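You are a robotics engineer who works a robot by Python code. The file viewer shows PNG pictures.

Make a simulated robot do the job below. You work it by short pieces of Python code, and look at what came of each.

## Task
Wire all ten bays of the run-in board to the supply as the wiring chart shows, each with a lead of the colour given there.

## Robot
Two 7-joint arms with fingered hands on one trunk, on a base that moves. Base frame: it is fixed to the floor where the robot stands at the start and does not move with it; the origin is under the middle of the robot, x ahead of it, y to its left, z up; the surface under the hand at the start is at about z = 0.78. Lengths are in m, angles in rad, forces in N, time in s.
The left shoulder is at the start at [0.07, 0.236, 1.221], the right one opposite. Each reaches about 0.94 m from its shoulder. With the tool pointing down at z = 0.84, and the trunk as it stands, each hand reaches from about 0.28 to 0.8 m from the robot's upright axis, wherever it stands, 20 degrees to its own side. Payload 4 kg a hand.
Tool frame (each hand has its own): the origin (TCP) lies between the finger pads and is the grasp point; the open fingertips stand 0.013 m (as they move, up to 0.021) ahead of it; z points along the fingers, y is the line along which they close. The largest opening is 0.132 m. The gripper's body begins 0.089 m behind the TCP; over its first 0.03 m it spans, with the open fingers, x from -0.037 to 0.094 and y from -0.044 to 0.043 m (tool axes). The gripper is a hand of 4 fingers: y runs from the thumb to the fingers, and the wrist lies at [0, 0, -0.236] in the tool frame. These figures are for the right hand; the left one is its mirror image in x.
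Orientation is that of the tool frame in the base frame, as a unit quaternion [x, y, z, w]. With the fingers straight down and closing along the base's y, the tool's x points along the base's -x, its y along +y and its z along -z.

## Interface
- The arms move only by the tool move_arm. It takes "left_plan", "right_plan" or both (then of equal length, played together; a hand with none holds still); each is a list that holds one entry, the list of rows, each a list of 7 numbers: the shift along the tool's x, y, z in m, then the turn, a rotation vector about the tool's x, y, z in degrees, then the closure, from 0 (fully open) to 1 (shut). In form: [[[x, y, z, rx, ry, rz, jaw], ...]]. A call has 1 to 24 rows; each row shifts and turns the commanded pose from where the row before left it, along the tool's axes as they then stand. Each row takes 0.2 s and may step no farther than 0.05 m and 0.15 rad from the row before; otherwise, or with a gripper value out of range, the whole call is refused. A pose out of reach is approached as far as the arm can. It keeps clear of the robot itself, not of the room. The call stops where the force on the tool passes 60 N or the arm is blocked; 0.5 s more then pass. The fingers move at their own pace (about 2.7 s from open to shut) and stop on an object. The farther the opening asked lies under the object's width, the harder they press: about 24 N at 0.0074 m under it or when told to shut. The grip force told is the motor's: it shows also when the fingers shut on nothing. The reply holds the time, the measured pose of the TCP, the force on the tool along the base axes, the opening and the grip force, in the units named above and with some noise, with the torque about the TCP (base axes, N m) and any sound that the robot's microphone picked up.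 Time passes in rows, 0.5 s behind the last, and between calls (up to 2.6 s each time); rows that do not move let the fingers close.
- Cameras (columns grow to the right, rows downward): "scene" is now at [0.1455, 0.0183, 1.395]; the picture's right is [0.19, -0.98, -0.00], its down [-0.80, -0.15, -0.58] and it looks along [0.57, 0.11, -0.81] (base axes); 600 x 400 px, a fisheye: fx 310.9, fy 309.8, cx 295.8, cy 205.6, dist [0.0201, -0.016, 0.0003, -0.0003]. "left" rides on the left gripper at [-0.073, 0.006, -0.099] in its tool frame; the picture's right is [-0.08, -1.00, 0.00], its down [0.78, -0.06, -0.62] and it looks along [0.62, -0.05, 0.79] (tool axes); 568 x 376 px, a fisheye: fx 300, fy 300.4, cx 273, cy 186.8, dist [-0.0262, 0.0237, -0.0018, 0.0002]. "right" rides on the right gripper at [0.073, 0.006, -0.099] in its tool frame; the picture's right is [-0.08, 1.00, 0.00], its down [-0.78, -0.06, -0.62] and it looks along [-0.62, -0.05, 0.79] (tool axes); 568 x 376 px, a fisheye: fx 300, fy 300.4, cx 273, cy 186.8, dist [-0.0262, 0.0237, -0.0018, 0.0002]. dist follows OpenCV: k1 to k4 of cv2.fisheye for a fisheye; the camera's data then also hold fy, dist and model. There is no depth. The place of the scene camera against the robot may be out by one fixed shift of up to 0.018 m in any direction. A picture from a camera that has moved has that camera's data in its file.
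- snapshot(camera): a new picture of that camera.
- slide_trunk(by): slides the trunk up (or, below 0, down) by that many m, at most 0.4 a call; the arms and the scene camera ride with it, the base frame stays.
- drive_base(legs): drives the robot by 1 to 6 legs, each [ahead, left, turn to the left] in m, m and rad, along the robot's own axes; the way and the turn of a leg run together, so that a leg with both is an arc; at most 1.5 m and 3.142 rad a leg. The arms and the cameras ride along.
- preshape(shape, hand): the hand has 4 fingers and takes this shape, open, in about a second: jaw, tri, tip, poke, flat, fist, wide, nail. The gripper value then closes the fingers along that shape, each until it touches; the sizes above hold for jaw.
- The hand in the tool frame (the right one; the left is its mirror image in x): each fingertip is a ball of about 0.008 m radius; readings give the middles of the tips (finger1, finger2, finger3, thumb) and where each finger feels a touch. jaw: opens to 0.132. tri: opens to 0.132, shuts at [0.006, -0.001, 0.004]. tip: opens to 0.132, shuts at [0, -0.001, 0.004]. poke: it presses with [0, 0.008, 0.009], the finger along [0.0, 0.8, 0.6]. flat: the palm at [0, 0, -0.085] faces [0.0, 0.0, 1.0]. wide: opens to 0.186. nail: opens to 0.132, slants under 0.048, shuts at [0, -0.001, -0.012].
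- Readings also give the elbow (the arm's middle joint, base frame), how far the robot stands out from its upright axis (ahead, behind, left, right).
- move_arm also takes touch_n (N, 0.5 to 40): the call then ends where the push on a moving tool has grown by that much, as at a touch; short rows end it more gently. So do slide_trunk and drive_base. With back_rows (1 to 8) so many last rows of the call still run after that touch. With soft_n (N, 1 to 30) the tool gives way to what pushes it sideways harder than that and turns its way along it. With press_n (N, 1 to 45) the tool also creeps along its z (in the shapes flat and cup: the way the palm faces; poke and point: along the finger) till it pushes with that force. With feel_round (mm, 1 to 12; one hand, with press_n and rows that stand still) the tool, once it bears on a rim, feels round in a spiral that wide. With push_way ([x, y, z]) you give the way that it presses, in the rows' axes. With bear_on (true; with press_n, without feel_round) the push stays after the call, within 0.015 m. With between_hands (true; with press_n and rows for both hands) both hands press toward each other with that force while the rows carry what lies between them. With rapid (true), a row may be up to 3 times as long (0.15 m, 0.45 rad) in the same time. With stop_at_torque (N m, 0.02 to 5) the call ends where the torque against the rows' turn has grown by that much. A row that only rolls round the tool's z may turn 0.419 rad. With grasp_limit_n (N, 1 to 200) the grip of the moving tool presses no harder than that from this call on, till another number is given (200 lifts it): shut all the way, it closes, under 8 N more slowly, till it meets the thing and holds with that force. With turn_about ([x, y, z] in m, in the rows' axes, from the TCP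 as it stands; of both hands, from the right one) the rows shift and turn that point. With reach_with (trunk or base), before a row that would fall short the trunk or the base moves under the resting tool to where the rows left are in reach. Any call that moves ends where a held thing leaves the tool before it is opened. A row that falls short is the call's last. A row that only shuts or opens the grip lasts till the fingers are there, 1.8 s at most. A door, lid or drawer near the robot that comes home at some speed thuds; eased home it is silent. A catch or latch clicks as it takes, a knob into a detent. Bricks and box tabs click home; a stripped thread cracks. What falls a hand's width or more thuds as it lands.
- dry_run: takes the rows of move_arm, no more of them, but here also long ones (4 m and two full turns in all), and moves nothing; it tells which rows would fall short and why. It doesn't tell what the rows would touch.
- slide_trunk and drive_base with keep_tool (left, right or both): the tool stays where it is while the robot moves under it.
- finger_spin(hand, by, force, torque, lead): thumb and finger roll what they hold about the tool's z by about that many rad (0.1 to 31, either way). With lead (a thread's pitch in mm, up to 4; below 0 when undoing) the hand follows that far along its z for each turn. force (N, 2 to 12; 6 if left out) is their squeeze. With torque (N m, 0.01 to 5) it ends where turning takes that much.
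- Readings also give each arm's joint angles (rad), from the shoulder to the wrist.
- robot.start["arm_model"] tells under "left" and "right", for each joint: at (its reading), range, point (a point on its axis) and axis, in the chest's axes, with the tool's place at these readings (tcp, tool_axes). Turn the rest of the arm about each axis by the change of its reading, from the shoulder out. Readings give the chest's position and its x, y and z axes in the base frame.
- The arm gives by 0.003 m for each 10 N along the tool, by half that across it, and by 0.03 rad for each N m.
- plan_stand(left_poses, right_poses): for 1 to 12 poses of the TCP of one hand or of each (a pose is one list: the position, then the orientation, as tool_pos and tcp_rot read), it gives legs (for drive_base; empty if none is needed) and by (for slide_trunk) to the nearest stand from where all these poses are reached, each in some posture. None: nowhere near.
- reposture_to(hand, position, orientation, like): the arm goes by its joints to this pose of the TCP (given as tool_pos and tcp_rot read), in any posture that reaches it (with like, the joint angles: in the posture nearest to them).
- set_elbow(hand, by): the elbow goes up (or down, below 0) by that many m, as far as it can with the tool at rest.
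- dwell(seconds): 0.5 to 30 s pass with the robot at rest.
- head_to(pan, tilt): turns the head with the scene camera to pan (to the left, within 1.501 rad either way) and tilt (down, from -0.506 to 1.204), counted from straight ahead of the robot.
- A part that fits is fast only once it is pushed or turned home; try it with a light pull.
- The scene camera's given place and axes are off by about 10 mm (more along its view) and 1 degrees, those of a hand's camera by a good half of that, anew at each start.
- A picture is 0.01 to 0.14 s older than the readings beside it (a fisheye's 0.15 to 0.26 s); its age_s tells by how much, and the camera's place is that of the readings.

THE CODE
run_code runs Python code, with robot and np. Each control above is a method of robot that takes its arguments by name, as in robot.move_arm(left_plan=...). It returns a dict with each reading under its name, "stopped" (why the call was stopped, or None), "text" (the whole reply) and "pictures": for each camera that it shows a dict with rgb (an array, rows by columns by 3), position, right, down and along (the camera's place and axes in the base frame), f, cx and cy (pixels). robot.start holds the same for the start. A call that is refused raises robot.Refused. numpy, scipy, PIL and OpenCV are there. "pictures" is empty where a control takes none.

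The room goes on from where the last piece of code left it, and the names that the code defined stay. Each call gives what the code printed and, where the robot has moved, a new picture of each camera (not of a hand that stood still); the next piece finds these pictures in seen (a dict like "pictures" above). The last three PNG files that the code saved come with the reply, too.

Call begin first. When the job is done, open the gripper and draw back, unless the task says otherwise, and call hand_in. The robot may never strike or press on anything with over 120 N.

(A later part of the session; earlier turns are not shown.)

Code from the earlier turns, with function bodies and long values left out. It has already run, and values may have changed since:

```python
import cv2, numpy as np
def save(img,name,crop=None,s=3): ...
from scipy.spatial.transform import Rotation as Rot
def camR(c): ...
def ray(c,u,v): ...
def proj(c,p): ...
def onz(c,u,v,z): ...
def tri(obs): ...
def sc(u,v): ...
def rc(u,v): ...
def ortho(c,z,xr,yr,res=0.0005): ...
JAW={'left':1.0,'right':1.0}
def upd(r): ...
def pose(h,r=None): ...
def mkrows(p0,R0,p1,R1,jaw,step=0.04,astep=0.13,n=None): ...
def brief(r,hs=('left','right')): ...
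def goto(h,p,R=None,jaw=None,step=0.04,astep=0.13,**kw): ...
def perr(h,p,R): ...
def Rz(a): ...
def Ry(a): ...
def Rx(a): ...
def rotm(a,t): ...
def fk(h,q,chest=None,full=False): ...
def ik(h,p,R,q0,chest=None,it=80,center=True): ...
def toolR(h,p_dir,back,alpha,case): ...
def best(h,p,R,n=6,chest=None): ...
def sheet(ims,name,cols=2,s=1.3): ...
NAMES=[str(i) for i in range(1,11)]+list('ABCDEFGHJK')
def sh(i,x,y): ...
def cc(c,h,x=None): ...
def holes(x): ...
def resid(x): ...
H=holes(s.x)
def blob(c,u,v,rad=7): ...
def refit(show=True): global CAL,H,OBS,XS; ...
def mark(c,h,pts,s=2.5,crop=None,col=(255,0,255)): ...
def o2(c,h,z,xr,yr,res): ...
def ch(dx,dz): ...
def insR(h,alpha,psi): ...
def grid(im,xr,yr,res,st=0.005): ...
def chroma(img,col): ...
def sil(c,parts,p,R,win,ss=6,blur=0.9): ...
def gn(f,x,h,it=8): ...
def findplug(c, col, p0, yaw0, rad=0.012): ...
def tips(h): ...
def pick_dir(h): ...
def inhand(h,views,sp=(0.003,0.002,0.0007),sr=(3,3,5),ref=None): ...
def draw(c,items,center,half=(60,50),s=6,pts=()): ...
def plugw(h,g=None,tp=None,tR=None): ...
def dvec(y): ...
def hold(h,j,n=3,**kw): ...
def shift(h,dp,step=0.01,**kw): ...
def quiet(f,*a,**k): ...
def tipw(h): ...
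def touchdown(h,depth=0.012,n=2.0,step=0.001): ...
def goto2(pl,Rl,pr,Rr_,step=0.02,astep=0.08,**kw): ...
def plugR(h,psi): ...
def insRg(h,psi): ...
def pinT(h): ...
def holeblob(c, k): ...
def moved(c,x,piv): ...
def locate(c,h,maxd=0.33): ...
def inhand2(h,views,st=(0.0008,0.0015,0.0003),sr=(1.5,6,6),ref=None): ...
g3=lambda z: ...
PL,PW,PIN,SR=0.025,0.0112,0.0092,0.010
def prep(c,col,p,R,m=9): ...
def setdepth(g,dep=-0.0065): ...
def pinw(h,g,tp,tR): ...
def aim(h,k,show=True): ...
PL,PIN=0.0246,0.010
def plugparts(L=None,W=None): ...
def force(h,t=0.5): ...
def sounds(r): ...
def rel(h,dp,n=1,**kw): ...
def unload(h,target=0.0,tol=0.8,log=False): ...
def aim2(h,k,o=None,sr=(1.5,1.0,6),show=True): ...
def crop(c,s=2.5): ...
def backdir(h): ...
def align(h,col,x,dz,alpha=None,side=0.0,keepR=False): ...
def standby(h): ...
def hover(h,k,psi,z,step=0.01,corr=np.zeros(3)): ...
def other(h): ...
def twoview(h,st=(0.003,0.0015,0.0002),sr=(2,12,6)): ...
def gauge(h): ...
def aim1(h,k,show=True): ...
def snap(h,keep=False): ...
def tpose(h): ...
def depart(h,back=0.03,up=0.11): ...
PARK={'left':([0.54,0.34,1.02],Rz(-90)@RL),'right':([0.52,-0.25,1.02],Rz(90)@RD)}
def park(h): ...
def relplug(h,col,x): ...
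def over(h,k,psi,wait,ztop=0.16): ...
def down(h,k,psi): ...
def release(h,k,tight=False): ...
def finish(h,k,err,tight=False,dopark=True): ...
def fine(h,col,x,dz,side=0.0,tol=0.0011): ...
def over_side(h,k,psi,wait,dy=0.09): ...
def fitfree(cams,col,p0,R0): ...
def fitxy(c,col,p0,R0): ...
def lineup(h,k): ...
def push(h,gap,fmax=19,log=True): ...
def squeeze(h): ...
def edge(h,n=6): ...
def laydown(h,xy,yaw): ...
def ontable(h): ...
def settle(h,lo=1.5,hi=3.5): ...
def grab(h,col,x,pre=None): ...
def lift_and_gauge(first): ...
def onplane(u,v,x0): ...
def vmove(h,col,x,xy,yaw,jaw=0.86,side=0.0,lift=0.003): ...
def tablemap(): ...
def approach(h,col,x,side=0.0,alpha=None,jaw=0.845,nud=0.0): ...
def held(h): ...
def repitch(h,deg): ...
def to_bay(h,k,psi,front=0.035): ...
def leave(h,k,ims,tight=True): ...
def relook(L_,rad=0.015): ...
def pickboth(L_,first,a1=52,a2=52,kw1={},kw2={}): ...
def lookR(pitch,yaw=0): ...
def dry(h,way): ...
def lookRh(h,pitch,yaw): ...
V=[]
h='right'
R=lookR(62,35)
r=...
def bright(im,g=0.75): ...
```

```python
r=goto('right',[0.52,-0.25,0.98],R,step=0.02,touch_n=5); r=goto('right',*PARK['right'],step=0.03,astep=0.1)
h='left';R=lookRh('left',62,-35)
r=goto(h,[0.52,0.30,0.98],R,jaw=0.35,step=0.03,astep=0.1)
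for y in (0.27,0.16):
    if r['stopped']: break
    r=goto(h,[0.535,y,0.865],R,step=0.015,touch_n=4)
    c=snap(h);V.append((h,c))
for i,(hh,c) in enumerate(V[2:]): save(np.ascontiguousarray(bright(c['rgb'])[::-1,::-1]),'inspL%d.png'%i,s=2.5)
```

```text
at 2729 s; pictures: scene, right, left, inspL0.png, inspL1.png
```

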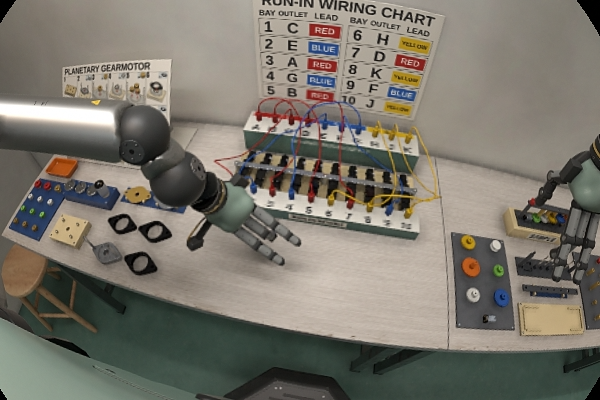

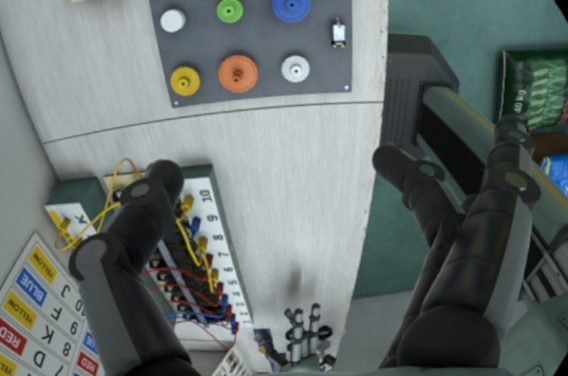

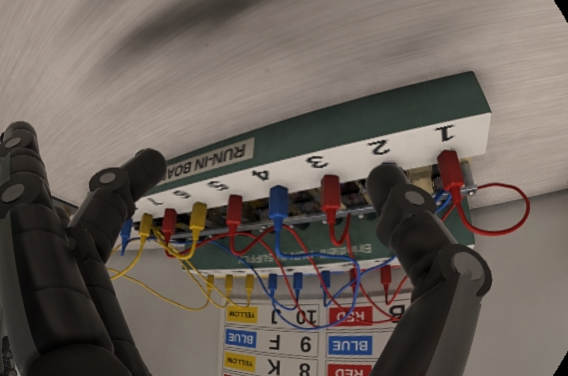

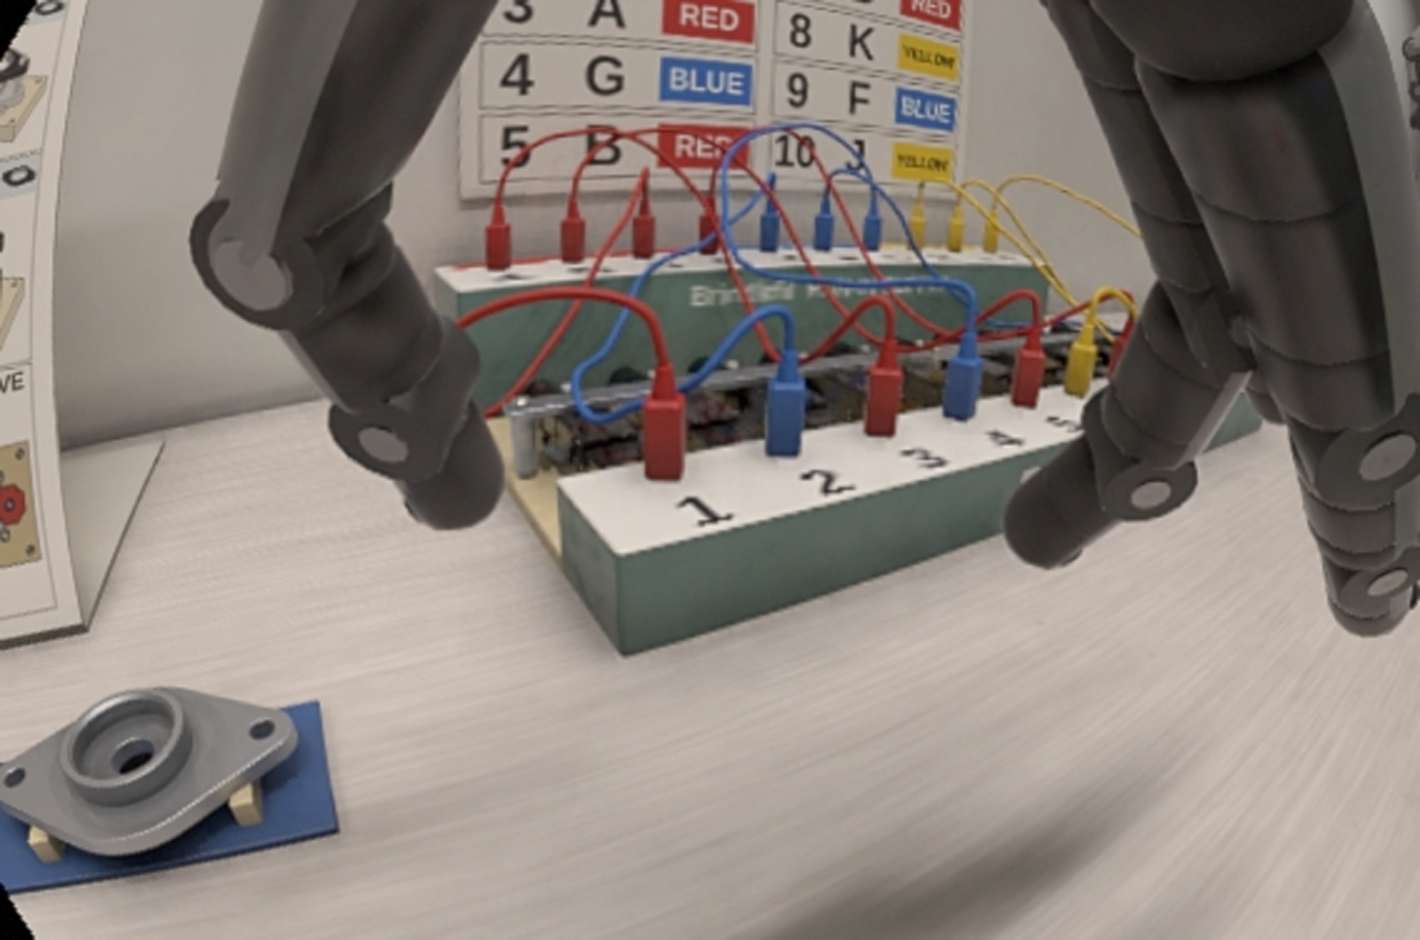

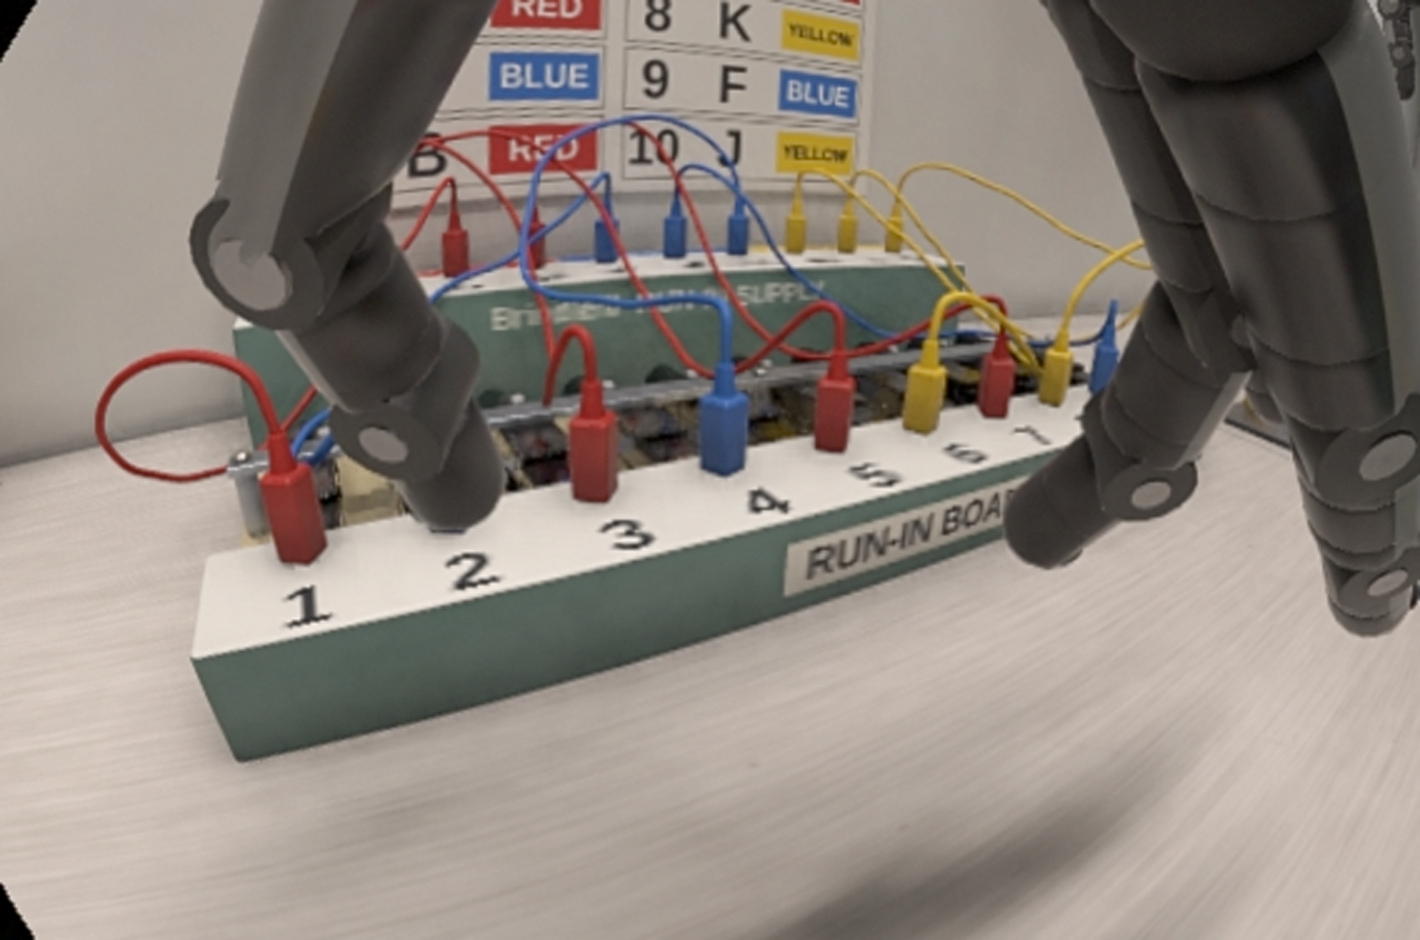

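```python
r=goto('left',[0.52,0.29,0.99],R,step=0.02,touch_n=5); r=goto('left',*PARK['left'],step=0.03,astep=0.1)
def tile(vi,k,half,s):
    hh,c=V[vi];c2=cc(c,hh)
    Rk=plugR('left',60);p=H[k]+[0,0,PL/2+0.001]
    uv=proj(c2,p+[0,0,0.003]);x0=int(round(uv[0]-half));y0=int(round(uv[1]-half*1.5))
    im=cv2.resize(bright(c['rgb'])[y0:y0+3*half,x0:x0+2*half],None,fx=s,fy=s,interpolation=cv2.INTER_CUBIC)
    for z in (0.001,0.001+PL,0.001+PL+SR):
        u=(proj(c2,H[k]+[0,0,z])-[x0,y0]+.5)*s-.5
        cv2.line(im,(int(u[0]-70),int(u[1])),(int(u[0]+70),int(u[1])),(0,255,0),1)
    im=np.ascontiguousarray(cv2.resize(im,(200,300))[::-1,::-1]);cv2.putText(im,NAMES[k],(5,22),0,0.8,(255,0,255),2);return im
bays=[tile(2,0,24,5),tile(2,1,24,5),tile(3,2,24,5),tile(3,3,24,5),tile(3,4,24,5),tile(1,5,24,5),tile(1,6,24,5),tile(1,7,24,5),tile(0,8,24,5),tile(0,9,24,5)]
outs=[tile(2,k,13,9) for k in (10,11,12)]+[tile(1,13,13,9)]+[tile(3,k,13,9) for k in (14,15,16,17,18,19)]
sheet(bays,'bays.png',5,1.3);sheet(outs,'outs.png',5,1.3)
```

```text
at 2740 s; pictures: scene, left, bays.png, outs.png
```

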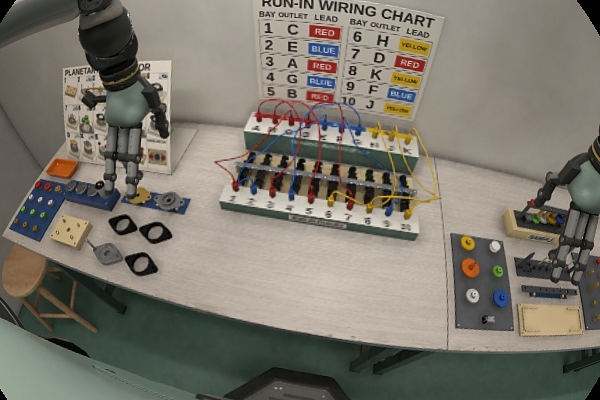

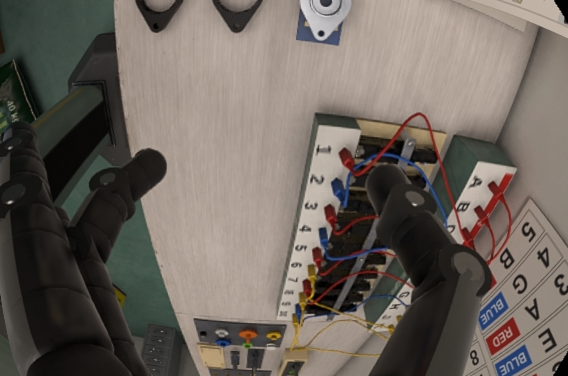

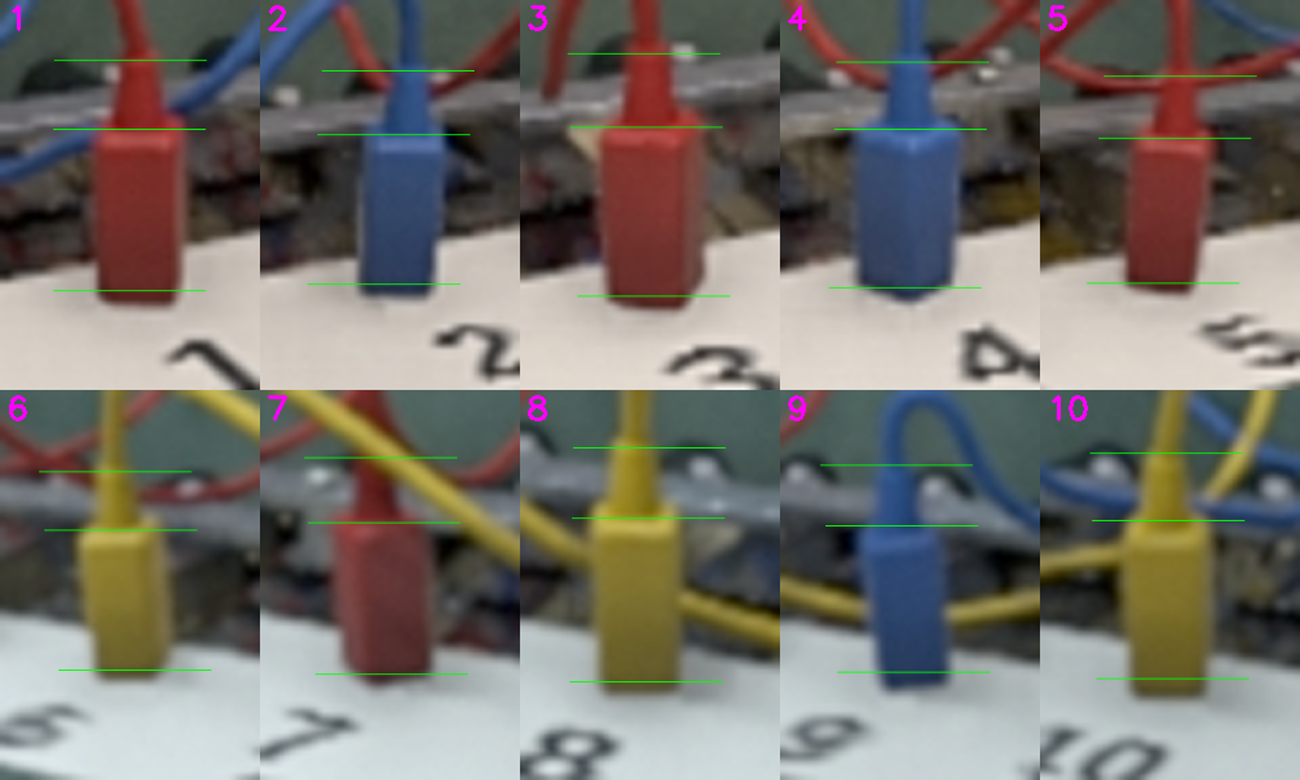

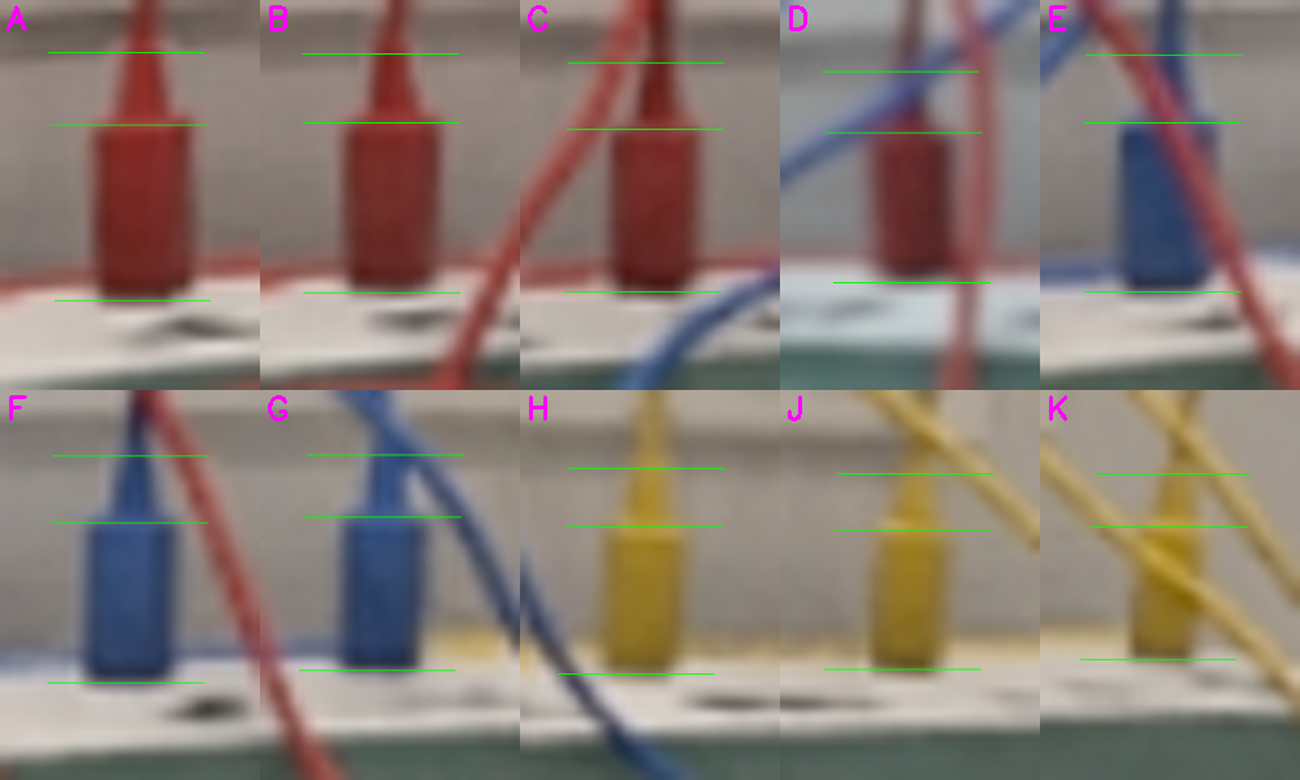

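```python
r=upd(robot.move_arm(left_plan=[[[0,0,0,0,0,0,0.0]]*5],right_plan=[[[0,0,0,0,0,0,0.0]]*5]));JAW['left']=JAW['right']=0.0
r=robot.dwell(seconds=3)
print({k_:r[k_] for k_ in r if any(t in k_ for t in('tool_pos','width','touch','mean force'))})
c=snap('scene'); save(c['rgb'],'final.png',crop=(190,0,460,250),s=4.5)
```

```text
{'left_tool_pos': [0.54, 0.338, 1.021], 'left_mean force': [-0.04, 0.06, -0.03], 'left_width': 0.1321, 'right_tool_pos': [0.501, -0.348, 1.0431], 'right_mean force': [0.1, -0.01, -0.05], 'right_width': 0.1318}
at 2745 s; pictures: scene, right, left, final.png
```

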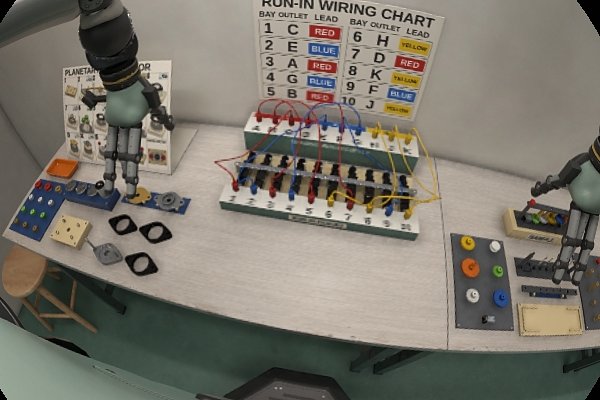

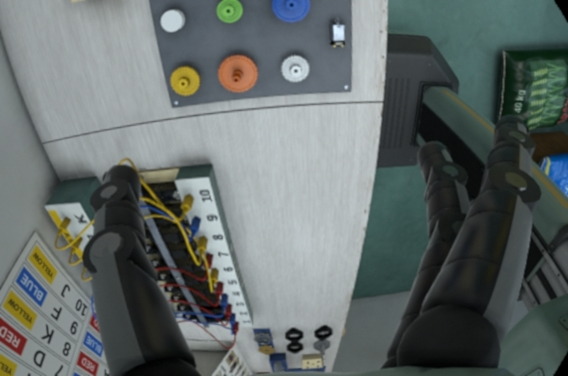

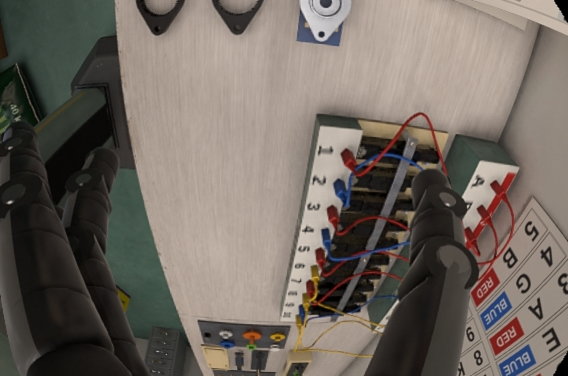

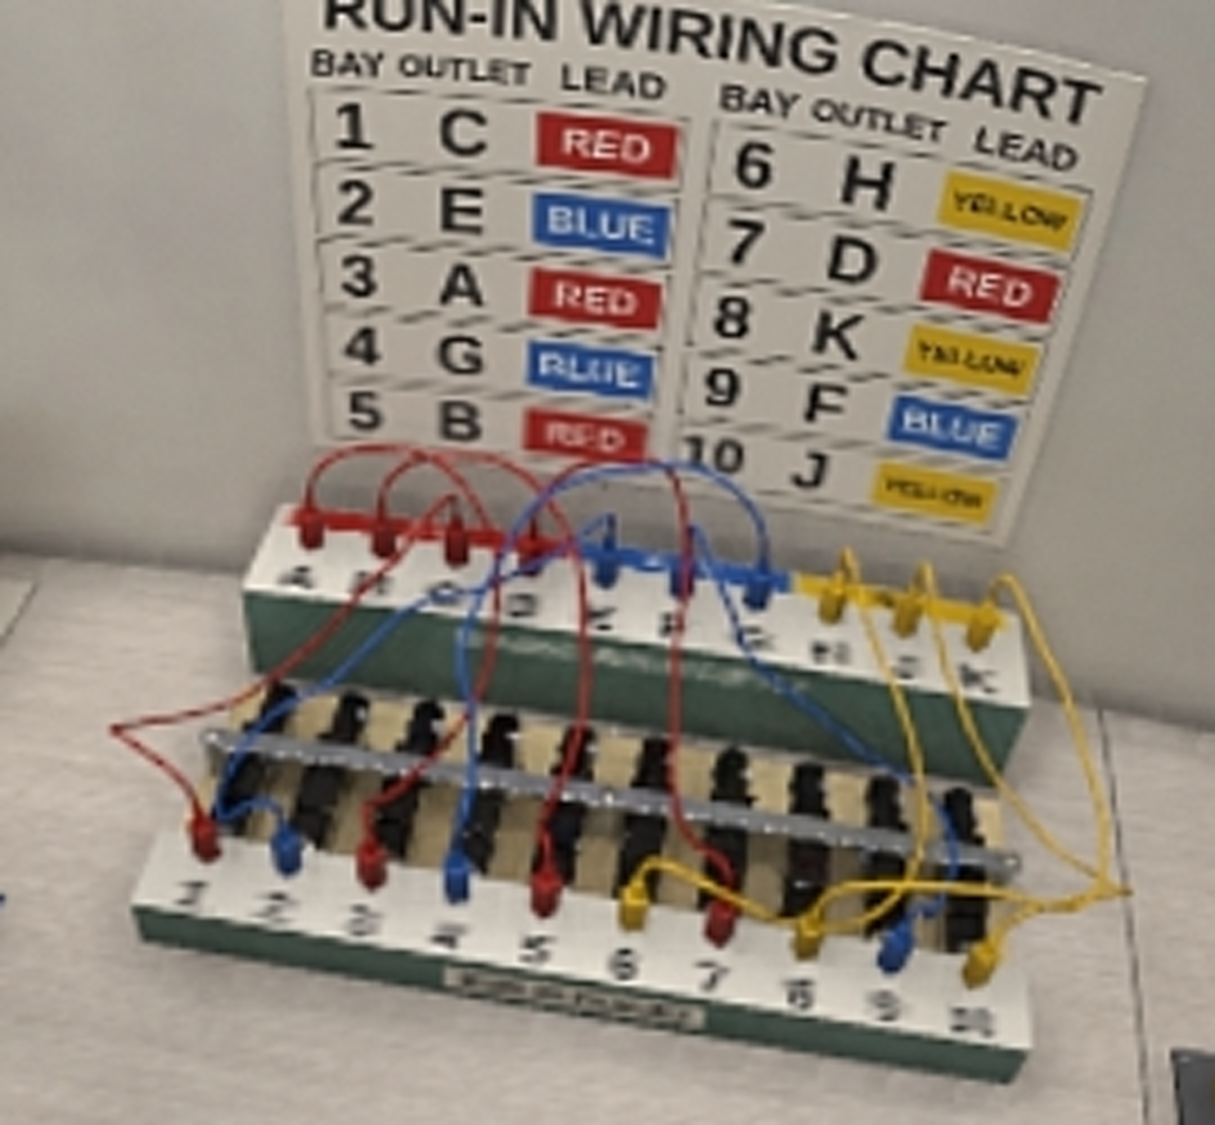

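Request:
hand_in()

```text
Handed in.
```

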